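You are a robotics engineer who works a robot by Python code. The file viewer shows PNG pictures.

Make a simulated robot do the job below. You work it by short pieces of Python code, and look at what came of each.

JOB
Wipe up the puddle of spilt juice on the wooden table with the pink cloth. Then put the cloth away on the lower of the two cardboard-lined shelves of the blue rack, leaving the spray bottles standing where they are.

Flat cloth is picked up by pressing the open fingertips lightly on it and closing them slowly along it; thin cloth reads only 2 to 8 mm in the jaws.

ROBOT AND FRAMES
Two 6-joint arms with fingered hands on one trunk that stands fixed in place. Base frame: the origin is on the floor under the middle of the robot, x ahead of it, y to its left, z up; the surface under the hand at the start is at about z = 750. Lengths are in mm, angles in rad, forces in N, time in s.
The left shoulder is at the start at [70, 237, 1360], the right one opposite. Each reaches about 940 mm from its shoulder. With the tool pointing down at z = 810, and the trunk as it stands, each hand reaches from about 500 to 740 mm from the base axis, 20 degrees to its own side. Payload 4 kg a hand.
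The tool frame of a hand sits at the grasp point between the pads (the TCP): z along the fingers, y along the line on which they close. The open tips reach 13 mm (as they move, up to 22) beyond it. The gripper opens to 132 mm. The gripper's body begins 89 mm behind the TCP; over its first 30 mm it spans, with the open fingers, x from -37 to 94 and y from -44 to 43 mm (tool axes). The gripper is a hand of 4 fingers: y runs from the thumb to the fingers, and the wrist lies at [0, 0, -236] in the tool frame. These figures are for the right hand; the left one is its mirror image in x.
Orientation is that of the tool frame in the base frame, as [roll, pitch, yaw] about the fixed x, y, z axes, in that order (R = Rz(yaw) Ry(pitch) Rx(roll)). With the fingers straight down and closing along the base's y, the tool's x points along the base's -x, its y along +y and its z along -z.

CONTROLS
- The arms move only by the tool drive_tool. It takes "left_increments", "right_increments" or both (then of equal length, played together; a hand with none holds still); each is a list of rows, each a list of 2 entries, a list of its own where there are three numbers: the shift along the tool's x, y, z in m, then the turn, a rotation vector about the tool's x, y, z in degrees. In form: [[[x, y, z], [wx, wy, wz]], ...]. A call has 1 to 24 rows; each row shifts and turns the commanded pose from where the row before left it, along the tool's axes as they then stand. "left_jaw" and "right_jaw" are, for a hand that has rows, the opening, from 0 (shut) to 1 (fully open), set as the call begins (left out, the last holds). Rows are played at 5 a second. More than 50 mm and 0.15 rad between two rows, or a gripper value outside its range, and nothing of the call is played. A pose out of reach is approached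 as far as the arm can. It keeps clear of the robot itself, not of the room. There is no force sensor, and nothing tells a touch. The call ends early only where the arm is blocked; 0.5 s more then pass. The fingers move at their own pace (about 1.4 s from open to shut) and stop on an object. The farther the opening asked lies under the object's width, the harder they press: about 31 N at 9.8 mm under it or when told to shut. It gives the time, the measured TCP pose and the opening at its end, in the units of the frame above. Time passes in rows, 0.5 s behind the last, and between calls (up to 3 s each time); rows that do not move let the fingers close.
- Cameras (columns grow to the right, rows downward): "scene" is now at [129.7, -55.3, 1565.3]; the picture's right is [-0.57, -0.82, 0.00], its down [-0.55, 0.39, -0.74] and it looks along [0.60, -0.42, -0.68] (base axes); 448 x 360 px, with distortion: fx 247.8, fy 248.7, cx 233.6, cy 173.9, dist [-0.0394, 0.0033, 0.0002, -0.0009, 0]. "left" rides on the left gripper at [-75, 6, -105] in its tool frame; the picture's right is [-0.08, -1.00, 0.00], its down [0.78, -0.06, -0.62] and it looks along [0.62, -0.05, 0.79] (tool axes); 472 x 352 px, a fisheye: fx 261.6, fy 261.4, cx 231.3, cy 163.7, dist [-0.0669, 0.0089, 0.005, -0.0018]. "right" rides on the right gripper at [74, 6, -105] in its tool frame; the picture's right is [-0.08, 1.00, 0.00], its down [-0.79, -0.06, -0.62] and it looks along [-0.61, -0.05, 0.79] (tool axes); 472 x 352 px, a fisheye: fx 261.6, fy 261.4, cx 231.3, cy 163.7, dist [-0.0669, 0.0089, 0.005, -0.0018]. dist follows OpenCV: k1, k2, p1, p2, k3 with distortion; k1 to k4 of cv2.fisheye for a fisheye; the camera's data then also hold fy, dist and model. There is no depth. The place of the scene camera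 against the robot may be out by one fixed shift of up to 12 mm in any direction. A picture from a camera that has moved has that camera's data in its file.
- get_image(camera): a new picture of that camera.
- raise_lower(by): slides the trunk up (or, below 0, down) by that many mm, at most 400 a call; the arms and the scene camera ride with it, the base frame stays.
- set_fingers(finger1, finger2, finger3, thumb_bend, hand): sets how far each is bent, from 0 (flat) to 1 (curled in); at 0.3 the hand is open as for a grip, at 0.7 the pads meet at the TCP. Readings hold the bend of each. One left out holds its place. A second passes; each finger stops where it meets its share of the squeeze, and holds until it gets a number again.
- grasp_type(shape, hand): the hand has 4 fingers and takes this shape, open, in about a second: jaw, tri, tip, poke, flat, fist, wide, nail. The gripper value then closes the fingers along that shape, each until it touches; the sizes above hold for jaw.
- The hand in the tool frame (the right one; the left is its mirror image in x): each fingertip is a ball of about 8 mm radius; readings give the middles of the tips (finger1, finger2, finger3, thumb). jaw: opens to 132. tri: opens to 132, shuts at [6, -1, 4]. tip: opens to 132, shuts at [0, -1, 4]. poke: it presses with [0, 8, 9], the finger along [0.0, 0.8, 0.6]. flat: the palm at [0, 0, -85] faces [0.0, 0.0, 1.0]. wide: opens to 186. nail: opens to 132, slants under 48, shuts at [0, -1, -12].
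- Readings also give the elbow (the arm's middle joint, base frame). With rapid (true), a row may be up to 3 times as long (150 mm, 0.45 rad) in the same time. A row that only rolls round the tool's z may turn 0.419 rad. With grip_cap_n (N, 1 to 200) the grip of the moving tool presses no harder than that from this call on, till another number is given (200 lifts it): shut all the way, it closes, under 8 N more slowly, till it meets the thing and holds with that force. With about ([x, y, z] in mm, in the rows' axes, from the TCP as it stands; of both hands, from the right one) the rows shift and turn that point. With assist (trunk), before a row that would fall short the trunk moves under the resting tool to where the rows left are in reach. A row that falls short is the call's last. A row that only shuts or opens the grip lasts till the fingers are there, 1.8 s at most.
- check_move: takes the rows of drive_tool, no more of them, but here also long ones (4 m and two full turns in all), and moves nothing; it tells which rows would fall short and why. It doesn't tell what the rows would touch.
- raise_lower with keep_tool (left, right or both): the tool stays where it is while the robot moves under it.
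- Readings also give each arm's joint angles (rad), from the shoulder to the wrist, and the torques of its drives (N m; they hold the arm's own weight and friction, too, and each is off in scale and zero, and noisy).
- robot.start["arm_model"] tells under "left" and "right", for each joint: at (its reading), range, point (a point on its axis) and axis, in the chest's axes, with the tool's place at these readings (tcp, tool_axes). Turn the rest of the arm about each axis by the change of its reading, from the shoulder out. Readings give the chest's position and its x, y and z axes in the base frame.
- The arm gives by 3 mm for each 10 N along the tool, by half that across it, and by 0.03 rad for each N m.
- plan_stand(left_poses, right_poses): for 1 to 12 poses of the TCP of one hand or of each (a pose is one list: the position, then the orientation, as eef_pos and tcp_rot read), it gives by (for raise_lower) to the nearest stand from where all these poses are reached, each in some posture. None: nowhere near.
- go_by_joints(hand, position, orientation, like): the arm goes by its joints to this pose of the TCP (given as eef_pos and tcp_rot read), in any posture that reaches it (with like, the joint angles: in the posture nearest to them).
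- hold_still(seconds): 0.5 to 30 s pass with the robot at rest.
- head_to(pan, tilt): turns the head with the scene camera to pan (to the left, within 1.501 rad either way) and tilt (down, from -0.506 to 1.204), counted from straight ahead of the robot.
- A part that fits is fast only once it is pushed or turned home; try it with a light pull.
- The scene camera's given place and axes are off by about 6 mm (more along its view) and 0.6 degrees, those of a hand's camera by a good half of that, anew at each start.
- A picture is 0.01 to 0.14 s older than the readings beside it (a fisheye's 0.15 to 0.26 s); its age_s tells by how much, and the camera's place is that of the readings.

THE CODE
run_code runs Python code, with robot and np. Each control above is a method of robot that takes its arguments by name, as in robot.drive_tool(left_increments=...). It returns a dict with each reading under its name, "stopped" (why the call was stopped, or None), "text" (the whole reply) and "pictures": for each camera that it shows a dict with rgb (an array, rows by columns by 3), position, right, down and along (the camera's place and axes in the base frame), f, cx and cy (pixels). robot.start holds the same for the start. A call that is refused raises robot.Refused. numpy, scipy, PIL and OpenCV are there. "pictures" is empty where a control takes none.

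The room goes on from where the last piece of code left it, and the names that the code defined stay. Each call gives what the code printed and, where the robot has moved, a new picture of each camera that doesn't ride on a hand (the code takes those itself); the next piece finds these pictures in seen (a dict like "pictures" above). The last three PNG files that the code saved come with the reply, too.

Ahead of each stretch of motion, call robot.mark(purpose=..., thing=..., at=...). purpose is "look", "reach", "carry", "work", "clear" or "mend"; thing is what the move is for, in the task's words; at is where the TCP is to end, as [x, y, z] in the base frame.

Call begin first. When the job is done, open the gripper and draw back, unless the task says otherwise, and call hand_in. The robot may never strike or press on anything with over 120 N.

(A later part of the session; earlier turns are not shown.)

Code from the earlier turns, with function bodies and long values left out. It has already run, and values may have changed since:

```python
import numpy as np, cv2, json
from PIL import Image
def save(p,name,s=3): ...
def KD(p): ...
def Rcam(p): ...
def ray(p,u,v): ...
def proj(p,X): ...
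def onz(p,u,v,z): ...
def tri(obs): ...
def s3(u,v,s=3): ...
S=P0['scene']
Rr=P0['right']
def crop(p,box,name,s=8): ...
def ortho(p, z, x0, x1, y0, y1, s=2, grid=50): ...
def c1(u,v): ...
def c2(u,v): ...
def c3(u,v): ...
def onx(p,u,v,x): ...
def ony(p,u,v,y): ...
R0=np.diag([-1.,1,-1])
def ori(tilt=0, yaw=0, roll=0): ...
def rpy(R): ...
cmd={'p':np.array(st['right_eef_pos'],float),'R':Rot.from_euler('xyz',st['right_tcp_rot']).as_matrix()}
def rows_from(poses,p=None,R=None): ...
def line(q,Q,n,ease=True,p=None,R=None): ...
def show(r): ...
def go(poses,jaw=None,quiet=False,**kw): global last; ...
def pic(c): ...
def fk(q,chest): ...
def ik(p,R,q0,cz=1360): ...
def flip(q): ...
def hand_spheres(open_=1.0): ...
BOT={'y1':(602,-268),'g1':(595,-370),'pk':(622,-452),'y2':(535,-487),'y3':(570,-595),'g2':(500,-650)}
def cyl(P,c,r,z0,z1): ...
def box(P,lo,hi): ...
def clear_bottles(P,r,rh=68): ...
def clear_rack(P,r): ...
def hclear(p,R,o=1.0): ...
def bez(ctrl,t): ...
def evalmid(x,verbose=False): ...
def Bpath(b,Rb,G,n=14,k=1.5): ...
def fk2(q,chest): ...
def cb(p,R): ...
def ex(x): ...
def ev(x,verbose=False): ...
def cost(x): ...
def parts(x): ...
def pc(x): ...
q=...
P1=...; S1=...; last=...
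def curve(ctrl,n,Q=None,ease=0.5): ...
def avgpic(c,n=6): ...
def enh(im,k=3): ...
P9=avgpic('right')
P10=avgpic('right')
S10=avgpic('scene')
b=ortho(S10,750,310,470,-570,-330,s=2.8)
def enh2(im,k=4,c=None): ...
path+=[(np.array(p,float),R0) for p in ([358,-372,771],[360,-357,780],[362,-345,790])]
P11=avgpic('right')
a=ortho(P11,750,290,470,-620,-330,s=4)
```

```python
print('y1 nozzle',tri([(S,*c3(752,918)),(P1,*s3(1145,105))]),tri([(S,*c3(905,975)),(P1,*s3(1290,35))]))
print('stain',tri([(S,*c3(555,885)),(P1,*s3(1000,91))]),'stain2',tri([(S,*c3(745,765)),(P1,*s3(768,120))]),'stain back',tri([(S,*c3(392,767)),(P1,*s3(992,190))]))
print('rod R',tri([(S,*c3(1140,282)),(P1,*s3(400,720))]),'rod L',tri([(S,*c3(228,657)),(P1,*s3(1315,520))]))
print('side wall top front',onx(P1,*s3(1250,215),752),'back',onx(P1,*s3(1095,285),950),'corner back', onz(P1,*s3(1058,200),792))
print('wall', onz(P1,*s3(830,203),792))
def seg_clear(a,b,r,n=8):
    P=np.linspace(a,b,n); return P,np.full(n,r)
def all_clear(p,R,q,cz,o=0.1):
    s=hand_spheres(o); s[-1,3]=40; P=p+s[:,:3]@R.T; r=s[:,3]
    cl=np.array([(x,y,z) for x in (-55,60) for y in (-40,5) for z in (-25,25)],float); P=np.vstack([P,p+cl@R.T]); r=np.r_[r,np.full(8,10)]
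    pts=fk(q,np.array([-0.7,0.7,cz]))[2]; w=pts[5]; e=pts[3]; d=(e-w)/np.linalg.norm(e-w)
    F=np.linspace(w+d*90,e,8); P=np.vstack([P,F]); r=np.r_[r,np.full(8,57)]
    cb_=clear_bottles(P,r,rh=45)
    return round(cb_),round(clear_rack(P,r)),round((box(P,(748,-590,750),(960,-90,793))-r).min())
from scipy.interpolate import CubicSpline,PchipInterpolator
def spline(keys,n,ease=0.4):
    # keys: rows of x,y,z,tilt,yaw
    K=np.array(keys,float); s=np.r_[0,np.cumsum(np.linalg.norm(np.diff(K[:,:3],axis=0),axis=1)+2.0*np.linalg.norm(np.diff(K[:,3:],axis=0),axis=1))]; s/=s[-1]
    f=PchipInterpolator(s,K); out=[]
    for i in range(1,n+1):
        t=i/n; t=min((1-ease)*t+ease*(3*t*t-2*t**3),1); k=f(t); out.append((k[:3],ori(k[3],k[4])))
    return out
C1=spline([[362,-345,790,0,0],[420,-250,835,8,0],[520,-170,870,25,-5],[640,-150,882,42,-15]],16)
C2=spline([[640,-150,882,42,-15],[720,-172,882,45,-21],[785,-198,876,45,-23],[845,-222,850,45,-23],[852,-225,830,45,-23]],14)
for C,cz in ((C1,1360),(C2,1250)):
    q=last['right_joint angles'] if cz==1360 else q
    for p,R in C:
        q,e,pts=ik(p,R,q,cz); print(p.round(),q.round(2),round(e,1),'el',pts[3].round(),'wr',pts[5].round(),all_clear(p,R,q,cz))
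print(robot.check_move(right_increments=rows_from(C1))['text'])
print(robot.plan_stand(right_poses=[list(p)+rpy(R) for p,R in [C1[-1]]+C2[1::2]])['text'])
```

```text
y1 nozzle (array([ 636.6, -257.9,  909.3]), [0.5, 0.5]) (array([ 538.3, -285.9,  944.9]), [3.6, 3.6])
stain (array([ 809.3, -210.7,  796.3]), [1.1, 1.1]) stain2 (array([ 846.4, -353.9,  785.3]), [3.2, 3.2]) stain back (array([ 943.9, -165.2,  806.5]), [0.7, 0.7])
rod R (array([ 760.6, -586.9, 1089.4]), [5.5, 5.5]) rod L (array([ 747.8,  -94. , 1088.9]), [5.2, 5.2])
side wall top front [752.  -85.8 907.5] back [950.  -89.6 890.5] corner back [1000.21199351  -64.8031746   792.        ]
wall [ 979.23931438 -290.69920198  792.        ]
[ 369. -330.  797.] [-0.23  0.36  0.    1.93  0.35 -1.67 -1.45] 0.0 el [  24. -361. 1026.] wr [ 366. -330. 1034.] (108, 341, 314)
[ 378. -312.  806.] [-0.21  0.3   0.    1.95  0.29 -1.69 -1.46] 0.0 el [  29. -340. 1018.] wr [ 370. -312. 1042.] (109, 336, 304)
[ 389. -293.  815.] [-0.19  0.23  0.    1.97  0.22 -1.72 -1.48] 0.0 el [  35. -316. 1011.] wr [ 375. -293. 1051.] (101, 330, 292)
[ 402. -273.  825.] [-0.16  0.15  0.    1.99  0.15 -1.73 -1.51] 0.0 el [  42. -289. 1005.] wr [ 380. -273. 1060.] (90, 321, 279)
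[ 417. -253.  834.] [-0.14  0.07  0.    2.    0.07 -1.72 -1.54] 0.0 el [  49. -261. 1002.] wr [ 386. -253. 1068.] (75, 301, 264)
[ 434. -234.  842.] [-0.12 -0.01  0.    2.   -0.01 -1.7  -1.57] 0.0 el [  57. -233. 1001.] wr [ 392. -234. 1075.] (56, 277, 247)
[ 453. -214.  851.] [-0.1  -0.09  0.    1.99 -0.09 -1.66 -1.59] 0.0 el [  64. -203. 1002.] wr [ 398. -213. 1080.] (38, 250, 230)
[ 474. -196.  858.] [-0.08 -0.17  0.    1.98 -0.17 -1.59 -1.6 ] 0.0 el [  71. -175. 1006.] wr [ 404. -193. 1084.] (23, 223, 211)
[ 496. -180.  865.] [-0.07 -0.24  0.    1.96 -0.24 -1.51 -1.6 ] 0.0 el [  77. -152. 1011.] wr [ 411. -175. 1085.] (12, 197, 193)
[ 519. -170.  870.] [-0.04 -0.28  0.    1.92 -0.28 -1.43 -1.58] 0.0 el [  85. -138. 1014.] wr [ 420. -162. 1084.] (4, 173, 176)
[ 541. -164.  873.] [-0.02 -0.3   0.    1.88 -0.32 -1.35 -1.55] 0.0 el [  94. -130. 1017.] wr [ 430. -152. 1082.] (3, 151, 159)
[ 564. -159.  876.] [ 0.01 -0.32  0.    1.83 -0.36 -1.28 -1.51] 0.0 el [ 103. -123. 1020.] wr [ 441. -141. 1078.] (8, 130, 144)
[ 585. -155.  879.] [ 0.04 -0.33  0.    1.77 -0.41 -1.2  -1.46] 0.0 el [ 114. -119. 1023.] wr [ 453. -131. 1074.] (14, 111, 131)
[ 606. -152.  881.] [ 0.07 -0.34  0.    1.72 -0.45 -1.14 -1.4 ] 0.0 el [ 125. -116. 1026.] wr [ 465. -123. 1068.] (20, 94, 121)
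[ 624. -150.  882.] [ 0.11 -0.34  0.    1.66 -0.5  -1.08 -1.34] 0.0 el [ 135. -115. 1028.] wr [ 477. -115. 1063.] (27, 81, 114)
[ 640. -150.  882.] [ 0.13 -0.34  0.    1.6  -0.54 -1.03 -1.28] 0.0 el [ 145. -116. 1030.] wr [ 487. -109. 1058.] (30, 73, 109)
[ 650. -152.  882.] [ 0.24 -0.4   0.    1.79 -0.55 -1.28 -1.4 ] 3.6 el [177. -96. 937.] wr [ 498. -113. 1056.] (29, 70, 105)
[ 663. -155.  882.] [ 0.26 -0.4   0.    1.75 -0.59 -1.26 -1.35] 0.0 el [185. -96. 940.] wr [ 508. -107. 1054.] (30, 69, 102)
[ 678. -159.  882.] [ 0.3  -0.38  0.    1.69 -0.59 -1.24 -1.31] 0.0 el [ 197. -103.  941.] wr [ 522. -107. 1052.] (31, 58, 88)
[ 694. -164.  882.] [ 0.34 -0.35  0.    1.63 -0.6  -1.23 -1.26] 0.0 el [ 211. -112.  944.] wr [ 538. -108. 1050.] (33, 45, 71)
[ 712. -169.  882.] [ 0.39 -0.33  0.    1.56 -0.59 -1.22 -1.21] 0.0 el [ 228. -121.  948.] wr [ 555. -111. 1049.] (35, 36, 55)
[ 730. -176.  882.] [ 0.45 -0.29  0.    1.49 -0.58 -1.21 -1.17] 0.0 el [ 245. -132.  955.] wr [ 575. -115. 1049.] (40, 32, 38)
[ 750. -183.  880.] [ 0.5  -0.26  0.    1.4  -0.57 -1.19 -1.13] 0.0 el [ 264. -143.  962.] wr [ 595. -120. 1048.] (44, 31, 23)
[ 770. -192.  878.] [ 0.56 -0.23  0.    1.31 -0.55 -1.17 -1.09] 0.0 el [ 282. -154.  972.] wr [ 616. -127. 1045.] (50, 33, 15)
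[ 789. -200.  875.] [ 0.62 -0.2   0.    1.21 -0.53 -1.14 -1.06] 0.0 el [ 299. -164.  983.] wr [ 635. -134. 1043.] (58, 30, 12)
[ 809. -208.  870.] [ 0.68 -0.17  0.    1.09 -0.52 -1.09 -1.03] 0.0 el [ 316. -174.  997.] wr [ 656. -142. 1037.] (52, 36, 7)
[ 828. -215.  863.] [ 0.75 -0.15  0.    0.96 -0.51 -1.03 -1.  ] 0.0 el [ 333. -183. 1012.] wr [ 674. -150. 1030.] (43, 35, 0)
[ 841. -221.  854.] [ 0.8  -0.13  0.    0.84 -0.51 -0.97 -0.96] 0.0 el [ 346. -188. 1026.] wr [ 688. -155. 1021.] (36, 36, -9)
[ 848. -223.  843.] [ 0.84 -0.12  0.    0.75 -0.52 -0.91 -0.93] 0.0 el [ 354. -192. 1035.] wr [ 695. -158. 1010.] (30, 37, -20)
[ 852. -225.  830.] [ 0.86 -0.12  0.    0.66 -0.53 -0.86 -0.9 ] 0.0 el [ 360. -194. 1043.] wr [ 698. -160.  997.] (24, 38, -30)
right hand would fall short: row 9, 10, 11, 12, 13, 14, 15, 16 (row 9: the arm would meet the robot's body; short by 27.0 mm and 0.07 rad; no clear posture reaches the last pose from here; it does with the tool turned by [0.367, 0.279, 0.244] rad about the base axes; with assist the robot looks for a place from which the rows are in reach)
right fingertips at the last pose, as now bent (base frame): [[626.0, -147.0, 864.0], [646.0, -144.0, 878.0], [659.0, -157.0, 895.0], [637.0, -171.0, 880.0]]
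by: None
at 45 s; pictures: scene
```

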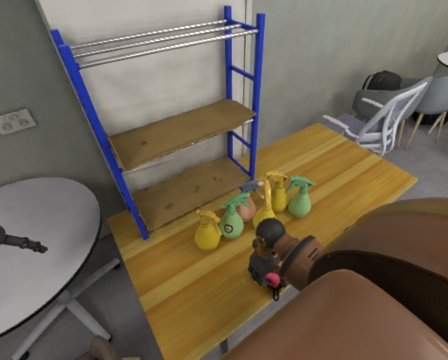

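```python
def okpath(poses):
    t=robot.check_move(right_increments=rows_from(poses))['text']; return ('fall short' not in t),t
for wz in (1040,1130):
  for wx in (420,480,540,600,660,700):
    res=[]
    for wy in (-200,-185,-170,-155,-140,-125):
        R=ori(40,0); p=np.array([wx,wy,wz])+R[:,2]*236; p0=np.array([wx,-240,wz])+R[:,2]*236
        ok,t=okpath([(p0,R),(p,R)])
        if not ok: break
        res.append(wy)
    q,e,pts=ik(np.array([wx,res[-1] if res else -237,wz])+R[:,2]*236,R,[0.3,-0.1,0,1.4,-0.1,-1,-1.5])
    print(wz,wx,res[-1] if res else None,q[:4].round(2),pts[3].round(),'' if ok else t[:110])
```

```text
1040 420 -185 [-0.06 -0.17  0.    1.83] [  79. -176. 1006.] right hand would fall short: row 2 (row 2: the arm would meet the robot's body; short by 18.0 mm and 0.0 rad; 
1040 480 -185 [ 0.11 -0.14  0.    1.64] [ 138. -186. 1011.] right hand would fall short: row 2 (row 2: the arm would meet the robot's body; short by 5.0 mm and 0.0 rad; t
1040 540 -170 [ 0.28 -0.15  0.    1.41] [ 197. -183. 1028.] right hand would fall short: row 2 (row 2: the arm would meet the robot's body; short by 11.0 mm and 0.0 rad; 
1040 600 -125 [ 0.48 -0.21  0.    1.1 ] [ 260. -162. 1064.] 
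1040 660 -125 [ 0.74 -0.17  0.    0.68] [ 330. -174. 1120.] 
1040 700 None [1.01 0.   0.   0.18] [ 389. -236. 1197.] right hand would fall short: row 1, 2 (row 1: the arm is stretched; short by 4.0 mm and 0.0 rad; the last pose
1130 420 -200 [ 0.   -0.15  0.    2.04] [ 101. -181. 1006.] right hand would fall short: row 2 (row 2: the arm would meet the robot's body; short by 13.0 mm and 0.0 rad; 
1130 480 -185 [ 0.16 -0.17  0.    1.84] [ 156. -175. 1017.] right hand would fall short: row 2 (row 2: the arm would meet the robot's body; short by 17.0 mm and 0.0 rad; 
1130 540 -185 [ 0.32 -0.14  0.    1.63] [ 211. -187. 1033.] right hand would fall short: row 2 (row 2: the arm would meet the robot's body; short by 6.0 mm and 0.0 rad; t
1130 600 -140 [ 0.5  -0.21  0.    1.35] [ 263. -162. 1067.] right hand would fall short: row 2 (row 2: the arm would meet the robot's body; short by 10.0 mm and 0.0 rad; 
1130 660 -125 [ 0.7  -0.2   0.    1.01] [ 320. -166. 1112.] 
1130 700 -125 [ 0.88 -0.17  0.    0.68] [ 362. -174. 1160.]
at 47 s; pictures: scene
```

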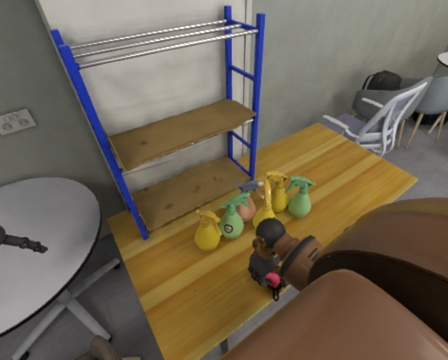

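```python
def caps(P,a,b,ra,rb):
    a=np.array(a,float);b=np.array(b,float); t=np.clip((P-a)@(b-a)/((b-a)@(b-a)),0,1)
    return np.linalg.norm(P-a-t[:,None]*(b-a),axis=1)-(ra+(rb-ra)*t)
def clear_bottles2(P,r):
    d=np.minimum.reduce([caps(P,(602,-268,792),(602,-268,900),44,16),caps(P,(637,-258,912),(538,-286,940),14,16),caps(P,(602,-268,925),(560,-280,935),20,18),caps(P,(565,-280,925),(535,-288,865),12,8)])
    o=min(min((cyl(P,c,43,750,870)-r).min(),(cyl(P,c,60,870,950)-r).min()) for k,c in BOT.items() if k!='y1')
    return min((d-r).min(),o)
def all_clear(p,R,q,cz,o=0.1,cloth=True):
    s=hand_spheres(o); s[-1,3]=40; P=p+s[:,:3]@R.T; r=s[:,3]
    pts=fk(q,np.array([-0.7,0.7,cz]))[2]; w=pts[5]; e=pts[3]; d=(e-w)/np.linalg.norm(e-w)
    F=np.linspace(w+d*90,e,8); P=np.vstack([P,F]); r=np.r_[r,np.full(8,57)]
    sh=round((box(P,(748,-590,750),(960,-90,793))-r).min())
    if cloth:
        cl=p+np.array([(x,y,z) for x in (-55,60) for y in (-40,5) for z in (-25,25)],float)@R.T; P=np.vstack([P,cl]); r=np.r_[r,np.full(8,10)]
    return round(clear_bottles2(P,r)),round(clear_rack(P,r)),sh,round((box(P,(748,-590,750),(960,-90,793))-r).min())
def W(w,t,y): return list(np.array(w,float)+ori(t,y)[:,2]*236)+[t,y]
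k3=W((500,-195,1066),41,14)
C1=spline([[362,-345,790,0,0],W((385,-265,1065),8,10),W((425,-208,1082),25,24),k3],16)
C2=spline([k3,W((560,-183,1054),45,2),W((620,-165,1047),45,-12),W((672,-158,1020),45,-21),W((680,-158,999),45,-22)],14)
for C,cz in ((C1,1360),(C2,1275)):
    q=last['right_joint angles'] if cz==1360 else q
    for p,R in C:
        q,e,pts=ik(p,R,q,cz); print(p.round(),q.round(2),round(e,1),'wr',pts[5].round(),all_clear(p,R,q,cz))
print(robot.check_move(right_increments=rows_from(C1))['text'])
print(robot.plan_stand(right_poses=[list(p)+rpy(R) for p,R in [C1[-1]]+C2[1::2]])['text'])
up=np.array([0,0,85.]); print(okpath([C1[7],C1[-1],(C1[-1][0]+up,C1[-1][1])]+[(p+up,R) for p,R in C2])[1])
print([ (round(np.linalg.norm(r[0])*1000),round(float(np.radians(np.linalg.norm(r[1]))),2)) for r in rows_from(C1)])
```

```text
[ 369. -331.  797.] [-0.23  0.36  0.    1.93  0.35 -1.66 -1.47] 0.0 wr [ 365. -331. 1033.] (101, 342, 345, 312)
[ 379. -314.  805.] [-0.21  0.31  0.    1.95  0.3  -1.68 -1.52] 0.0 wr [ 370. -315. 1042.] (91, 337, 337, 301)
[ 390. -296.  814.] [-0.19  0.25  0.    1.97  0.25 -1.7  -1.57] 0.0 wr [ 374. -298. 1050.] (77, 330, 326, 288)
[ 403. -277.  823.] [-0.17  0.18  0.    1.98  0.19 -1.71 -1.63] 0.0 wr [ 380. -280. 1058.] (60, 321, 314, 273)
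[ 419. -258.  832.] [-0.15  0.11  0.    1.99  0.14 -1.7  -1.7 ] 0.0 wr [ 385. -264. 1066.] (41, 299, 301, 256)
[ 435. -237.  840.] [-0.12  0.04  0.    2.    0.09 -1.68 -1.78] 0.0 wr [ 391. -247. 1072.] (32, 273, 287, 239)
[ 453. -214.  848.] [-0.1  -0.02  0.    1.99  0.05 -1.65 -1.86] 0.0 wr [ 398. -231. 1077.] (39, 246, 272, 220)
[ 473. -192.  856.] [-0.08 -0.07  0.    1.98  0.04 -1.6  -1.94] 0.0 wr [ 405. -218. 1081.] (44, 220, 256, 202)
[ 494. -176.  862.] [-0.05 -0.1   0.    1.95  0.05 -1.55 -1.99] 0.0 wr [ 414. -210. 1082.] (51, 194, 239, 184)
[ 516. -167.  868.] [-0.03 -0.1   0.    1.92  0.08 -1.5  -2.  ] 0.0 wr [ 425. -208. 1082.] (51, 169, 221, 167)
[ 540. -164.  873.] [ 0.01 -0.1   0.    1.88  0.11 -1.44 -1.99] 0.0 wr [ 437. -209. 1081.] (45, 148, 202, 151)
[ 564. -161.  877.] [ 0.04 -0.09  0.    1.84  0.12 -1.38 -1.98] 0.0 wr [ 450. -209. 1079.] (34, 124, 183, 136)
[ 588. -160.  881.] [ 0.08 -0.09  0.    1.79  0.12 -1.31 -1.95] 0.0 wr [ 464. -207. 1077.] (22, 101, 164, 123)
[ 611. -158.  884.] [ 0.11 -0.1   0.    1.74  0.12 -1.24 -1.92] 0.0 wr [ 477. -204. 1073.] (17, 80, 146, 114)
[ 632. -158.  886.] [ 0.14 -0.1   0.    1.69  0.1  -1.18 -1.88] 0.0 wr [ 489. -200. 1070.] (20, 63, 131, 109)
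[ 650. -158.  888.] [ 0.17 -0.11  0.    1.64  0.07 -1.12 -1.84] 0.0 wr [ 500. -195. 1066.] (22, 51, 119, 107)
[ 661. -160.  888.] [ 0.25 -0.13  0.    1.78  0.03 -1.32 -1.8 ] 0.0 wr [ 507. -194. 1064.] (22, 47, 112, 101)
[ 674. -163.  888.] [ 0.27 -0.13  0.    1.74  0.01 -1.29 -1.77] 0.0 wr [ 517. -193. 1061.] (23, 46, 104, 89)
[ 689. -166.  888.] [ 0.3  -0.13  0.    1.7  -0.01 -1.24 -1.73] 0.0 wr [ 528. -191. 1059.] (27, 50, 96, 76)
[ 705. -171.  887.] [ 0.33 -0.13  0.    1.65 -0.05 -1.21 -1.68] 0.0 wr [ 540. -188. 1056.] (30, 55, 84, 63)
[ 721. -175.  887.] [ 0.37 -0.13  0.    1.59 -0.09 -1.17 -1.63] 0.0 wr [ 554. -184. 1054.] (33, 46, 75, 50)
[ 738. -181.  887.] [ 0.41 -0.14  0.    1.52 -0.15 -1.15 -1.56] 0.0 wr [ 570. -180. 1054.] (36, 41, 67, 39)
[ 753. -187.  885.] [ 0.46 -0.14  0.    1.44 -0.21 -1.12 -1.47] 0.0 wr [ 587. -174. 1052.] (39, 43, 63, 27)
[ 769. -194.  883.] [ 0.51 -0.15  0.    1.36 -0.28 -1.09 -1.38] 0.0 wr [ 604. -169. 1050.] (44, 45, 60, 20)
[ 784. -200.  880.] [ 0.56 -0.15  0.    1.27 -0.33 -1.07 -1.29] 0.0 wr [ 621. -165. 1047.] (50, 47, 57, 17)
[ 800. -206.  875.] [ 0.61 -0.14  0.    1.16 -0.39 -1.03 -1.19] 0.0 wr [ 639. -162. 1042.] (58, 44, 52, 12)
[ 814. -212.  867.] [ 0.67 -0.14  0.    1.04 -0.44 -0.99 -1.1 ] 0.0 wr [ 656. -159. 1034.] (66, 46, 44, 3)
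[ 825. -217.  857.] [ 0.72 -0.13  0.    0.92 -0.48 -0.95 -1.02] 0.0 wr [ 668. -158. 1024.] (68, 43, 34, -6)
[ 831. -219.  846.] [ 0.75 -0.13  0.    0.83 -0.51 -0.9  -0.97] 0.0 wr [ 676. -158. 1013.] (63, 41, 23, -17)
[ 835. -221.  832.] [ 0.78 -0.12  0.    0.75 -0.53 -0.85 -0.92] 0.0 wr [ 680. -158.  999.] (56, 40, 9, -31)
every row is in reach
right fingertips at the last pose, as now bent (base frame): [[636.0, -163.0, 871.0], [652.0, -150.0, 884.0], [670.0, -155.0, 901.0], [657.0, -178.0, 887.0]]
by: -300.0
every row is in reach
right fingertips at the last pose, as now bent (base frame): [[822.0, -216.0, 899.0], [841.0, -216.0, 914.0], [852.0, -229.0, 931.0], [829.0, -241.0, 916.0]]
[(17, 0.03), (21, 0.04), (23, 0.05), (25, 0.05), (26, 0.06), (28, 0.07), (30, 0.09), (30, 0.09), (28, 0.08), (24, 0.06), (24, 0.06), (25, 0.06), (24, 0.06), (23, 0.06), (21, 0.06), (18, 0.05)]
at 47 s; pictures: scene
```

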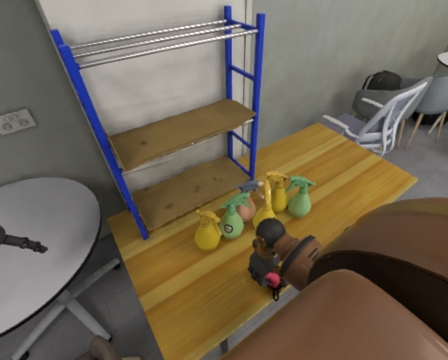

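```python
k3=W((502,-192,1072),41,19)
C1=spline([[362,-345,790,0,0],W((383,-263,1068),8,12),W((424,-205,1088),26,31),k3],16)
C2=spline([k3,W((562,-181,1056),45,3),W((620,-165,1047),45,-12),W((672,-158,1020),45,-21),W((680,-158,999),45,-22)],14)
q=last['right_joint angles']; cl=[]
for p,R in C1:
    q,e,pts=ik(p,R,q,1360); cl.append(all_clear(p,R,q,1360)[:2])
print(cl)
ok,t=okpath(C1); print(t)
if ok:
    robot.mark(purpose="carry",thing="pink cloth to the lower shelf of the blue rack",at=[835,-221,832])
    go(C1)
    P12=avgpic('right',3); save(P12,'r12.png'); S12=avgpic('scene'); save(S12,'s12.png')
    a=ortho(S12,750,290,470,-620,-300,s=3.5); b=ortho(S1,750,290,470,-620,-300,s=3.5)
    Image.fromarray(np.vstack([a,enh2(a)])).save('o1.png')
```

```text
[(102, 342), (91, 337), (77, 331), (59, 322), (42, 298), (39, 273), (51, 247), (61, 218), (66, 190), (63, 165), (59, 143), (46, 120), (36, 99), (33, 79), (35, 58), (36, 40)]
every row is in reach
right fingertips at the last pose, as now bent (base frame): [[635.0, -148.0, 877.0], [650.0, -134.0, 890.0], [668.0, -138.0, 907.0], [657.0, -161.0, 893.0]]
stopped None
time_s 50.3
right_eef_pos [648.6, -143.9, 895.0]
right_tcp_rot [3.138, 0.718, -2.811]
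right_finger_gap 9.7
right_bend [0.75, 0.7, 0.74, 0.62]
right_fingertips [[23.3, -3.4, 2.7], [0.1, 6.8, 5.1], [-22.6, -2.2, 3.9], [-0.2, -19.3, 2.3]]
right_joint angles [0.175, -0.115, 0.0, 1.662, 0.131, -1.161, -1.934]
right_joint torques [12.82, -1.18, -0.46, 9.6, 0.28, 0.66, 0.19]
right_elbow [161.6, -192.4, 1012.8]
chest position [1.8, -0.3, 1359.2]
cmd [ 648.4 -141.6  893.9] err [ 0.2 -2.3  1.1]
at 52 s; pictures: scene, r12.png, s12.png, o1.png
```

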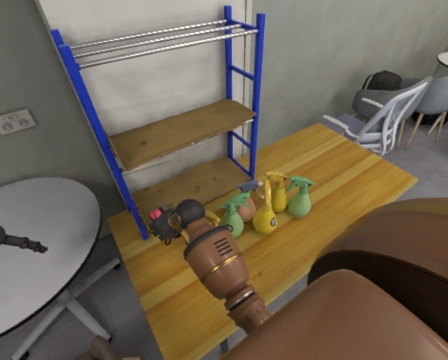

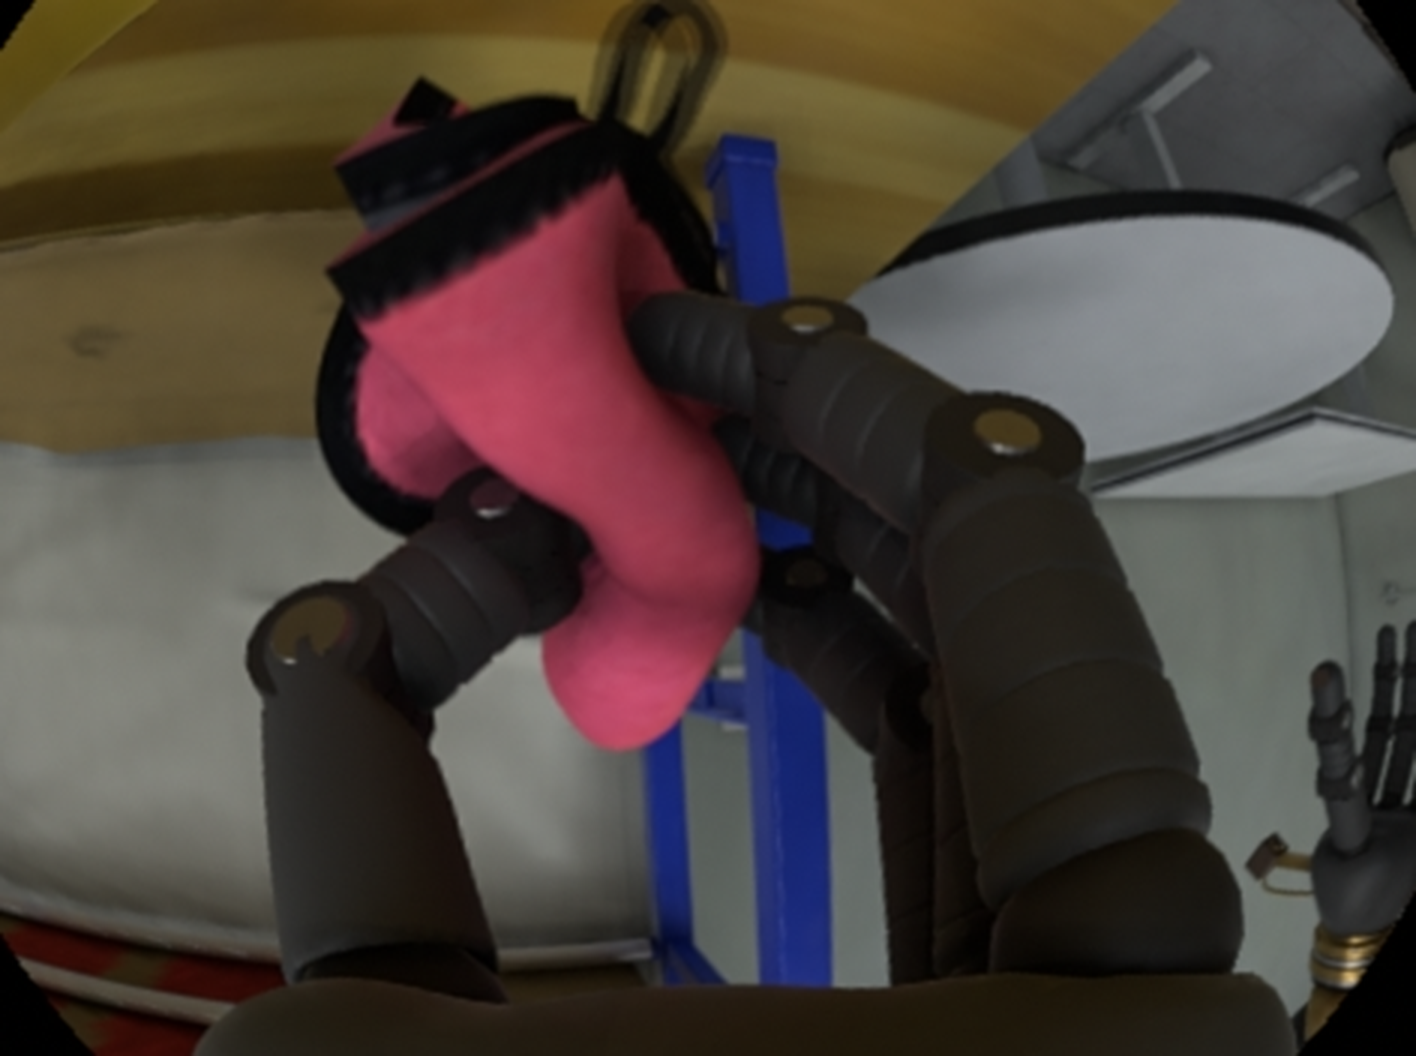

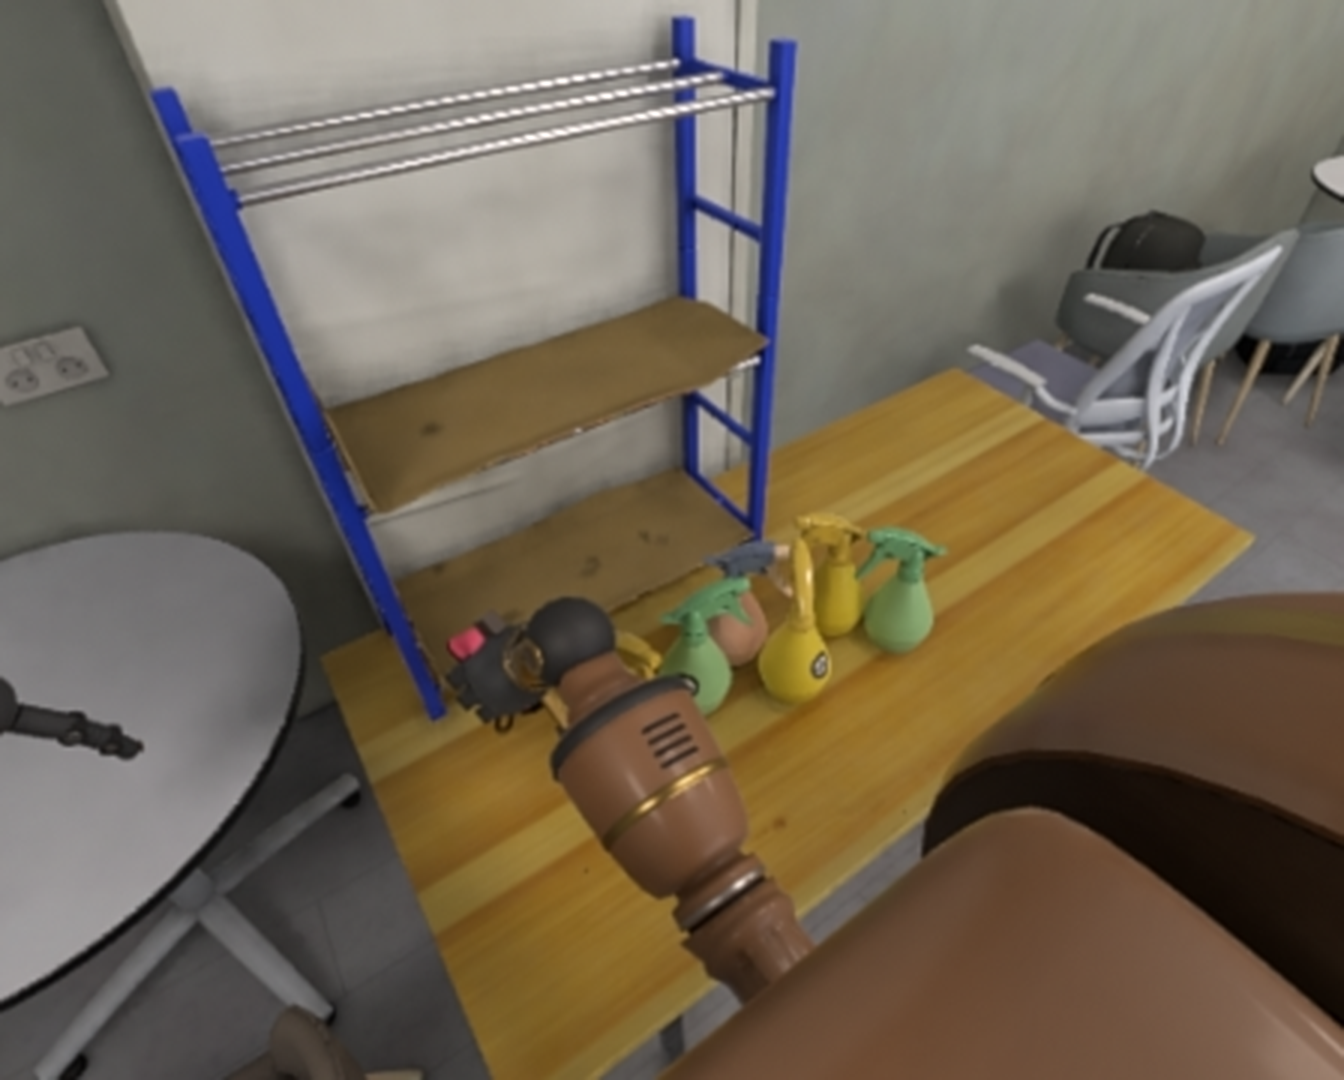

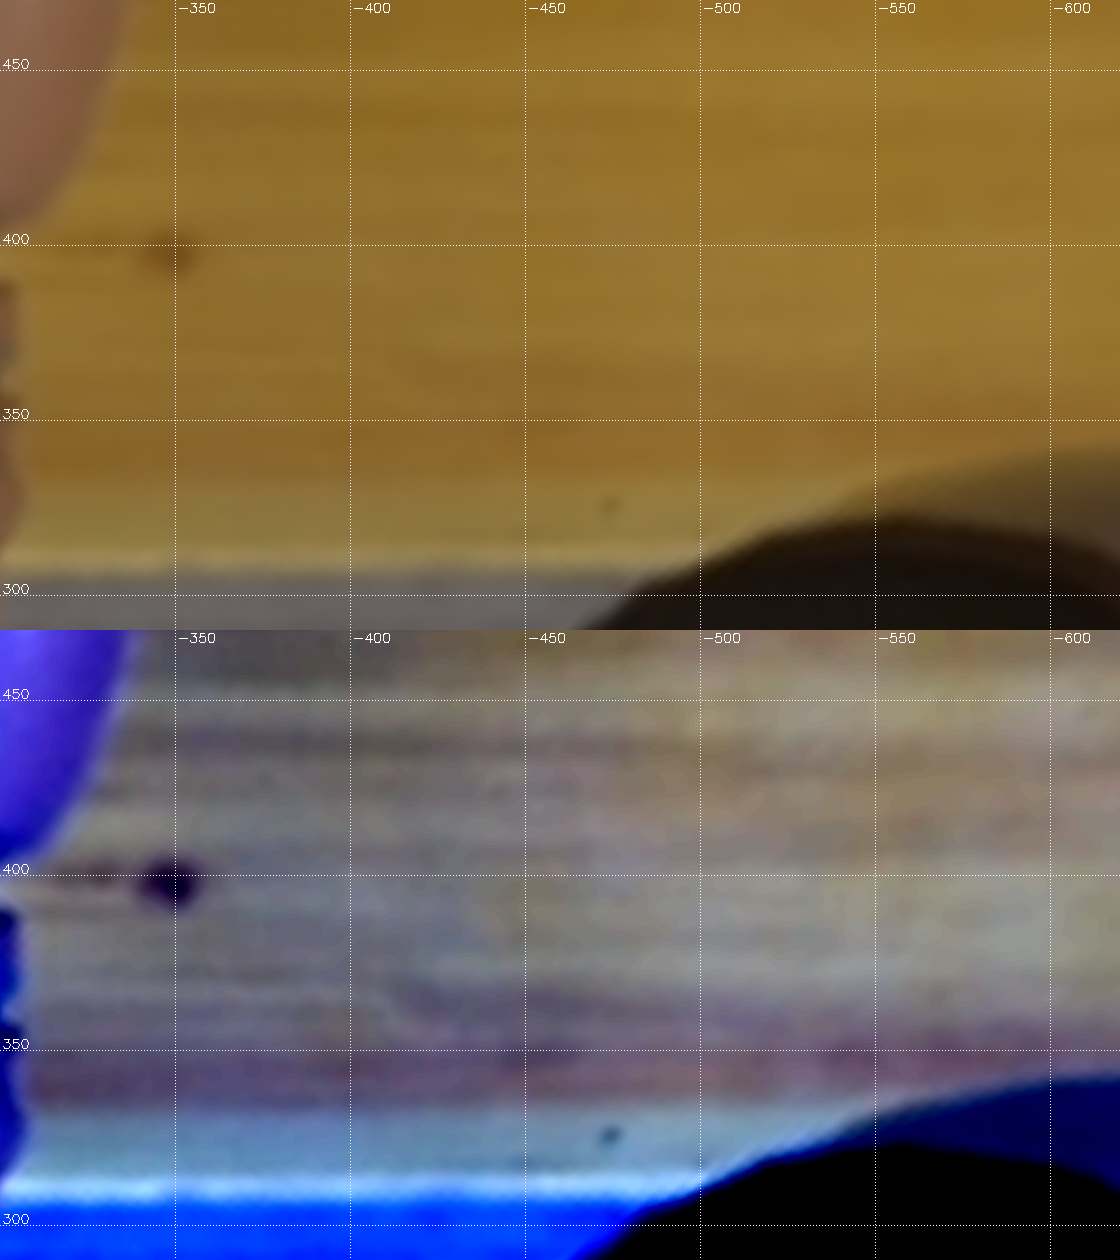

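```python
print('post foot',tri([(P12,*s3(748,137)),(S,*c3(390,1118))]),onz(P12,*s3(722,136),750),onz(P12,*s3(775,141),750))
print('stain2',tri([(P12,*s3(92,341)),(P1,*s3(768,120))]),tri([(P12,*s3(92,341)),(S,*c3(745,765))]))
print('edge',onx(P12,*s3(300,212),748),onx(P12,*s3(20,245),748))
r=robot.raise_lower(by=-85,keep_tool='right'); last=r; show(r); print(r['left_eef_pos'])
```

```text
post foot (array([762.3, -79.1, 735.1]), [0.4, 0.4]) [746.0746467  -96.55270517 750.        ] [744.36982442 -76.35791052 750.        ]
stain2 (array([ 822.3, -362. ,  801.5]), [1.3, 1.3]) (array([ 816.1, -349.1,  807. ]), [8.5, 8.5])
edge [ 748.  -243.2  788.8] [ 748. -366.  790.]
stopped None
time_s 56.7
right_eef_pos [648.2, -144.0, 894.8]
right_tcp_rot [3.14, 0.715, -2.814]
right_finger_gap 9.7
right_bend [0.75, 0.7, 0.74, 0.62]
right_fingertips [[23.3, -3.4, 2.7], [0.1, 6.8, 5.1], [-22.6, -2.2, 3.9], [-0.2, -19.3, 2.3]]
right_joint angles [0.239, -0.141, 0.0, 1.826, 0.089, -1.386, -1.899]
right_joint torques [13.01, -1.45, -0.43, 8.71, 0.3, 0.85, 0.21]
right_elbow [186.8, -184.1, 939.7]
chest position [-0.9, 0.5, 1276.3]
[698.5, 235.9, 892.6]
at 57 s; pictures: scene
```

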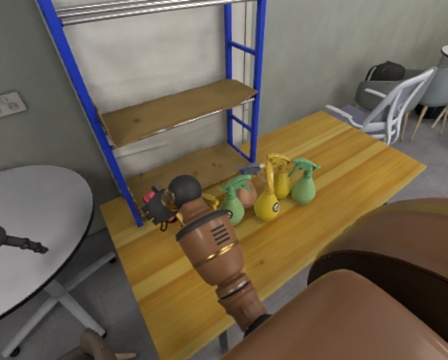

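```python
C2=spline([k3,W((564,-181,1058),45,2),W((622,-165,1050),45,-13),W((672,-158,1024),45,-22),W((680,-158,1002),45,-23)],16)
q=last['right_joint angles']; cl=[]
for p,R in C2:
    q,e,pts=ik(p,R,q,1276); cl.append(all_clear(p,R,q,1276))
print(cl, C2[-1][0])
ok,t=okpath(C2); print(t)
if ok:
    robot.mark(purpose="carry",thing="pink cloth onto the lower shelf of the blue rack",at=C2[-1][0].round().tolist())
    go(C2)
    P13=pic('right'); save(P13,'r13.png'); S13=avgpic('scene',3); crop(S13,(80,100,300,280),'c1.png',6)
```

```text
[(34, 35, 118, 104), (33, 32, 112, 94), (34, 34, 105, 84), (37, 41, 97, 73), (37, 48, 87, 62), (38, 43, 79, 52), (39, 39, 72, 42), (41, 41, 67, 33), (44, 46, 65, 25), (48, 47, 62, 22), (54, 47, 59, 18), (61, 46, 53, 13), (68, 46, 45, 5), (69, 43, 36, -4), (64, 41, 25, -15), (58, 40, 12, -28)] [ 833.61127286 -223.20411682  835.12279964]
every row is in reach
right fingertips at the last pose, as now bent (base frame): [[818.0, -222.0, 818.0], [839.0, -220.0, 832.0], [850.0, -235.0, 849.0], [827.0, -243.0, 834.0]]
stopped None
time_s 60.6
right_eef_pos [832.6, -226.2, 835.5]
right_tcp_rot [-3.141, 0.785, 2.739]
right_finger_gap 9.5
right_bend [0.76, 0.71, 0.74, 0.62]
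right_fingertips [[23.5, -4.6, 1.3], [-0.1, 6.3, 4.2], [-22.8, -3.1, 2.5], [-0.2, -20.7, 3.0]]
right_joint angles [0.761, -0.122, 0.0, 0.789, -0.532, -0.881, -0.916]
right_joint torques [21.38, -0.59, -0.47, 9.55, -0.26, 0.57, 0.31]
right_elbow [337.1, -193.4, 1043.0]
chest position [-1.0, 0.6, 1276.2]
cmd [ 833.6 -223.2  835.1] err [-1.  -3.   0.4]
at 62 s; pictures: scene, r13.png, c1.png
```

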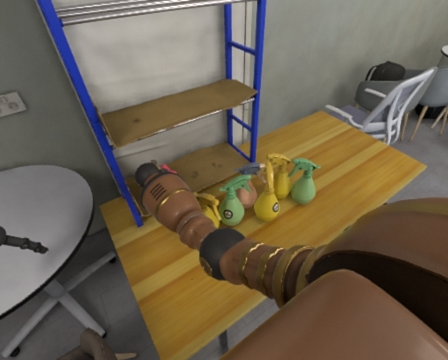

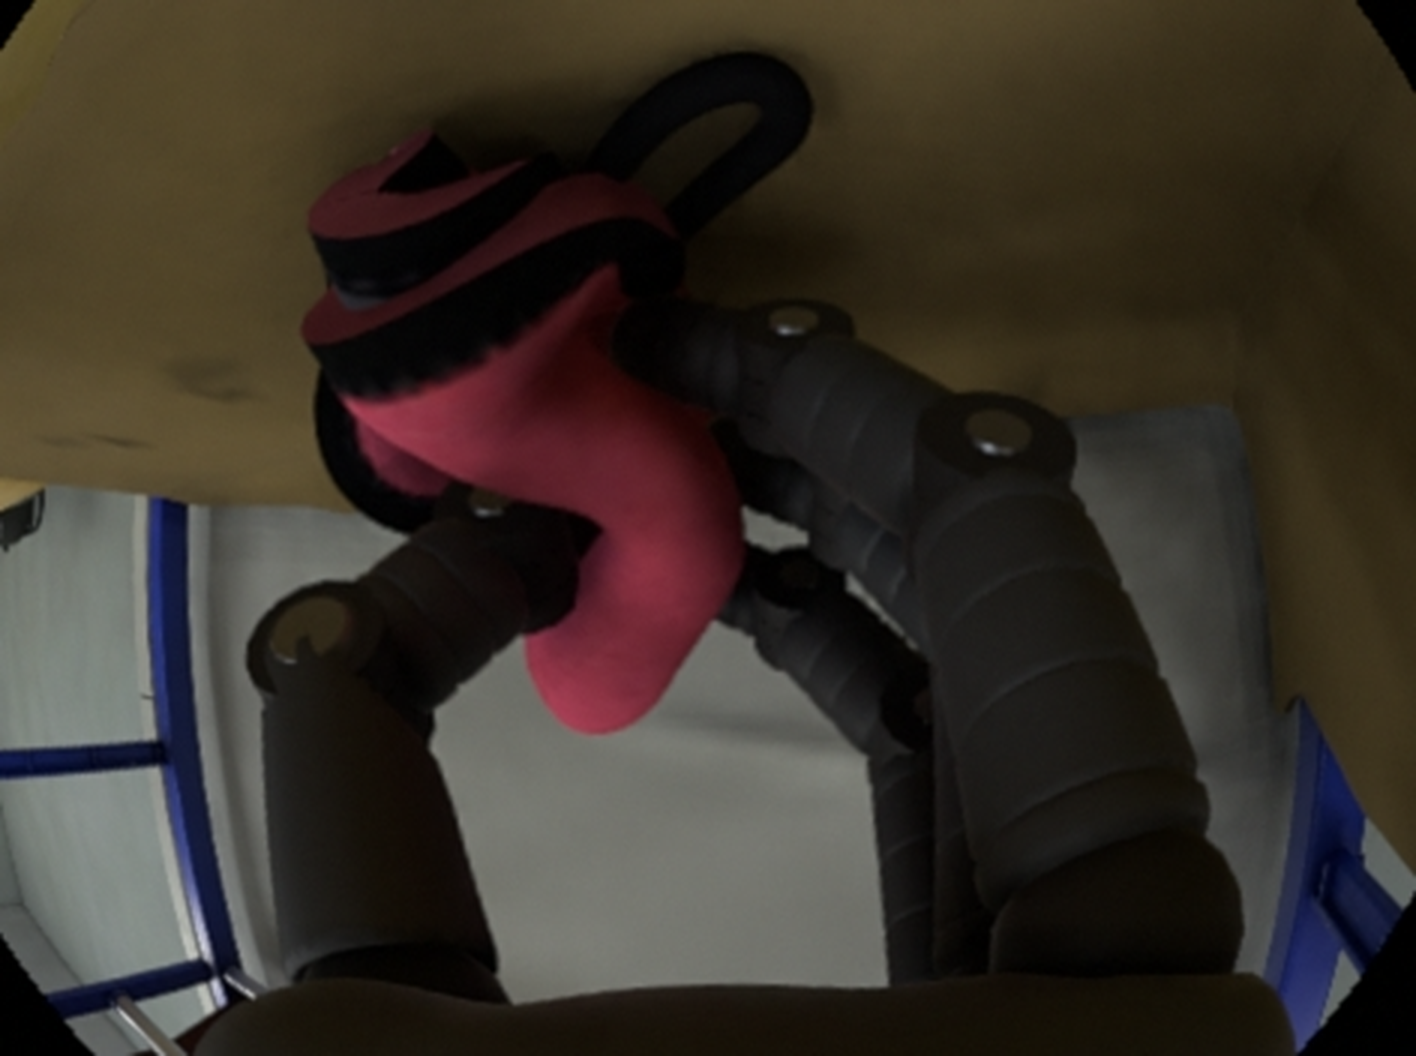

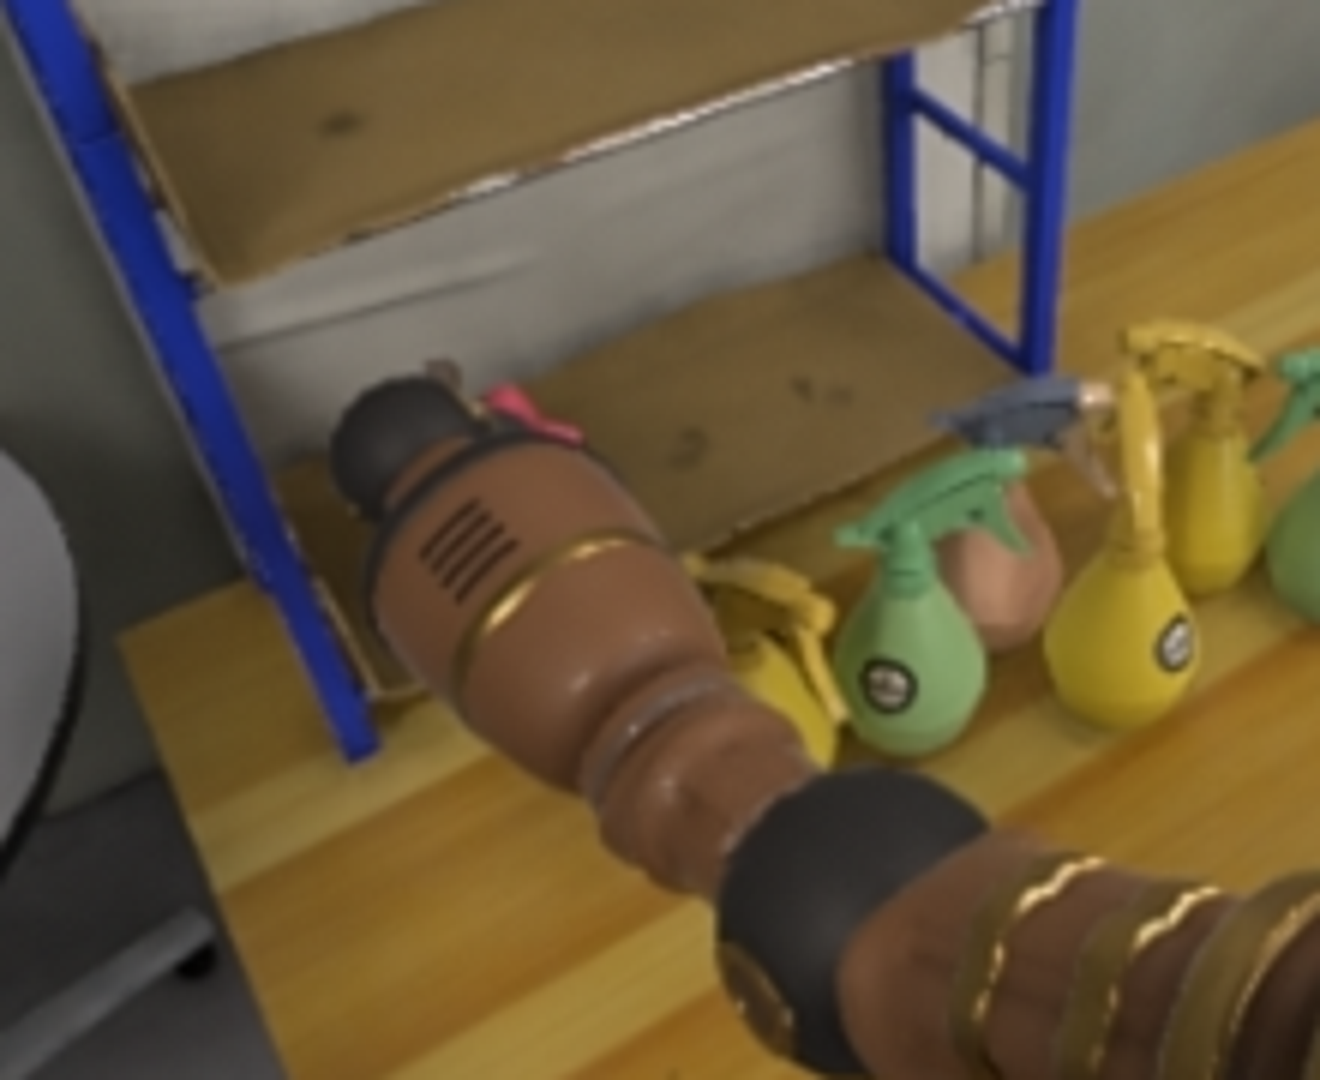

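```python
robot.mark(purpose="clear",thing="pink cloth on the lower shelf",at=[834,-223,835])
go([(cmd['p'].copy(),cmd['R'])]*5,jaw=0.7)
P14=pic('right'); save(P14,'r14.png'); S14=pic('scene'); crop(S14,(80,100,300,280),'c1.png',5)
```

```text
stopped None
time_s 63.9
right_eef_pos [833.0, -226.2, 835.9]
right_tcp_rot [-3.141, 0.785, 2.739]
right_finger_gap 91.9
right_bend [0.42, 0.42, 0.42, 0.42]
right_fingertips [[22.7, 54.5, 5.4], [-0.5, 53.6, 4.9], [-22.9, 53.8, 5.0], [0.2, -55.9, 4.0]]
right_joint angles [0.761, -0.122, 0.0, 0.789, -0.531, -0.881, -0.916]
right_joint torques [21.3, -1.15, -0.4, 9.27, -0.34, 0.6, 0.15]
right_elbow [337.1, -193.4, 1043.0]
chest position [-0.8, 0.6, 1276.2]
cmd [ 833.6 -223.2  835.1] err [-0.6 -3.   0.8]
at 65 s; pictures: scene, r14.png, c1.png
```

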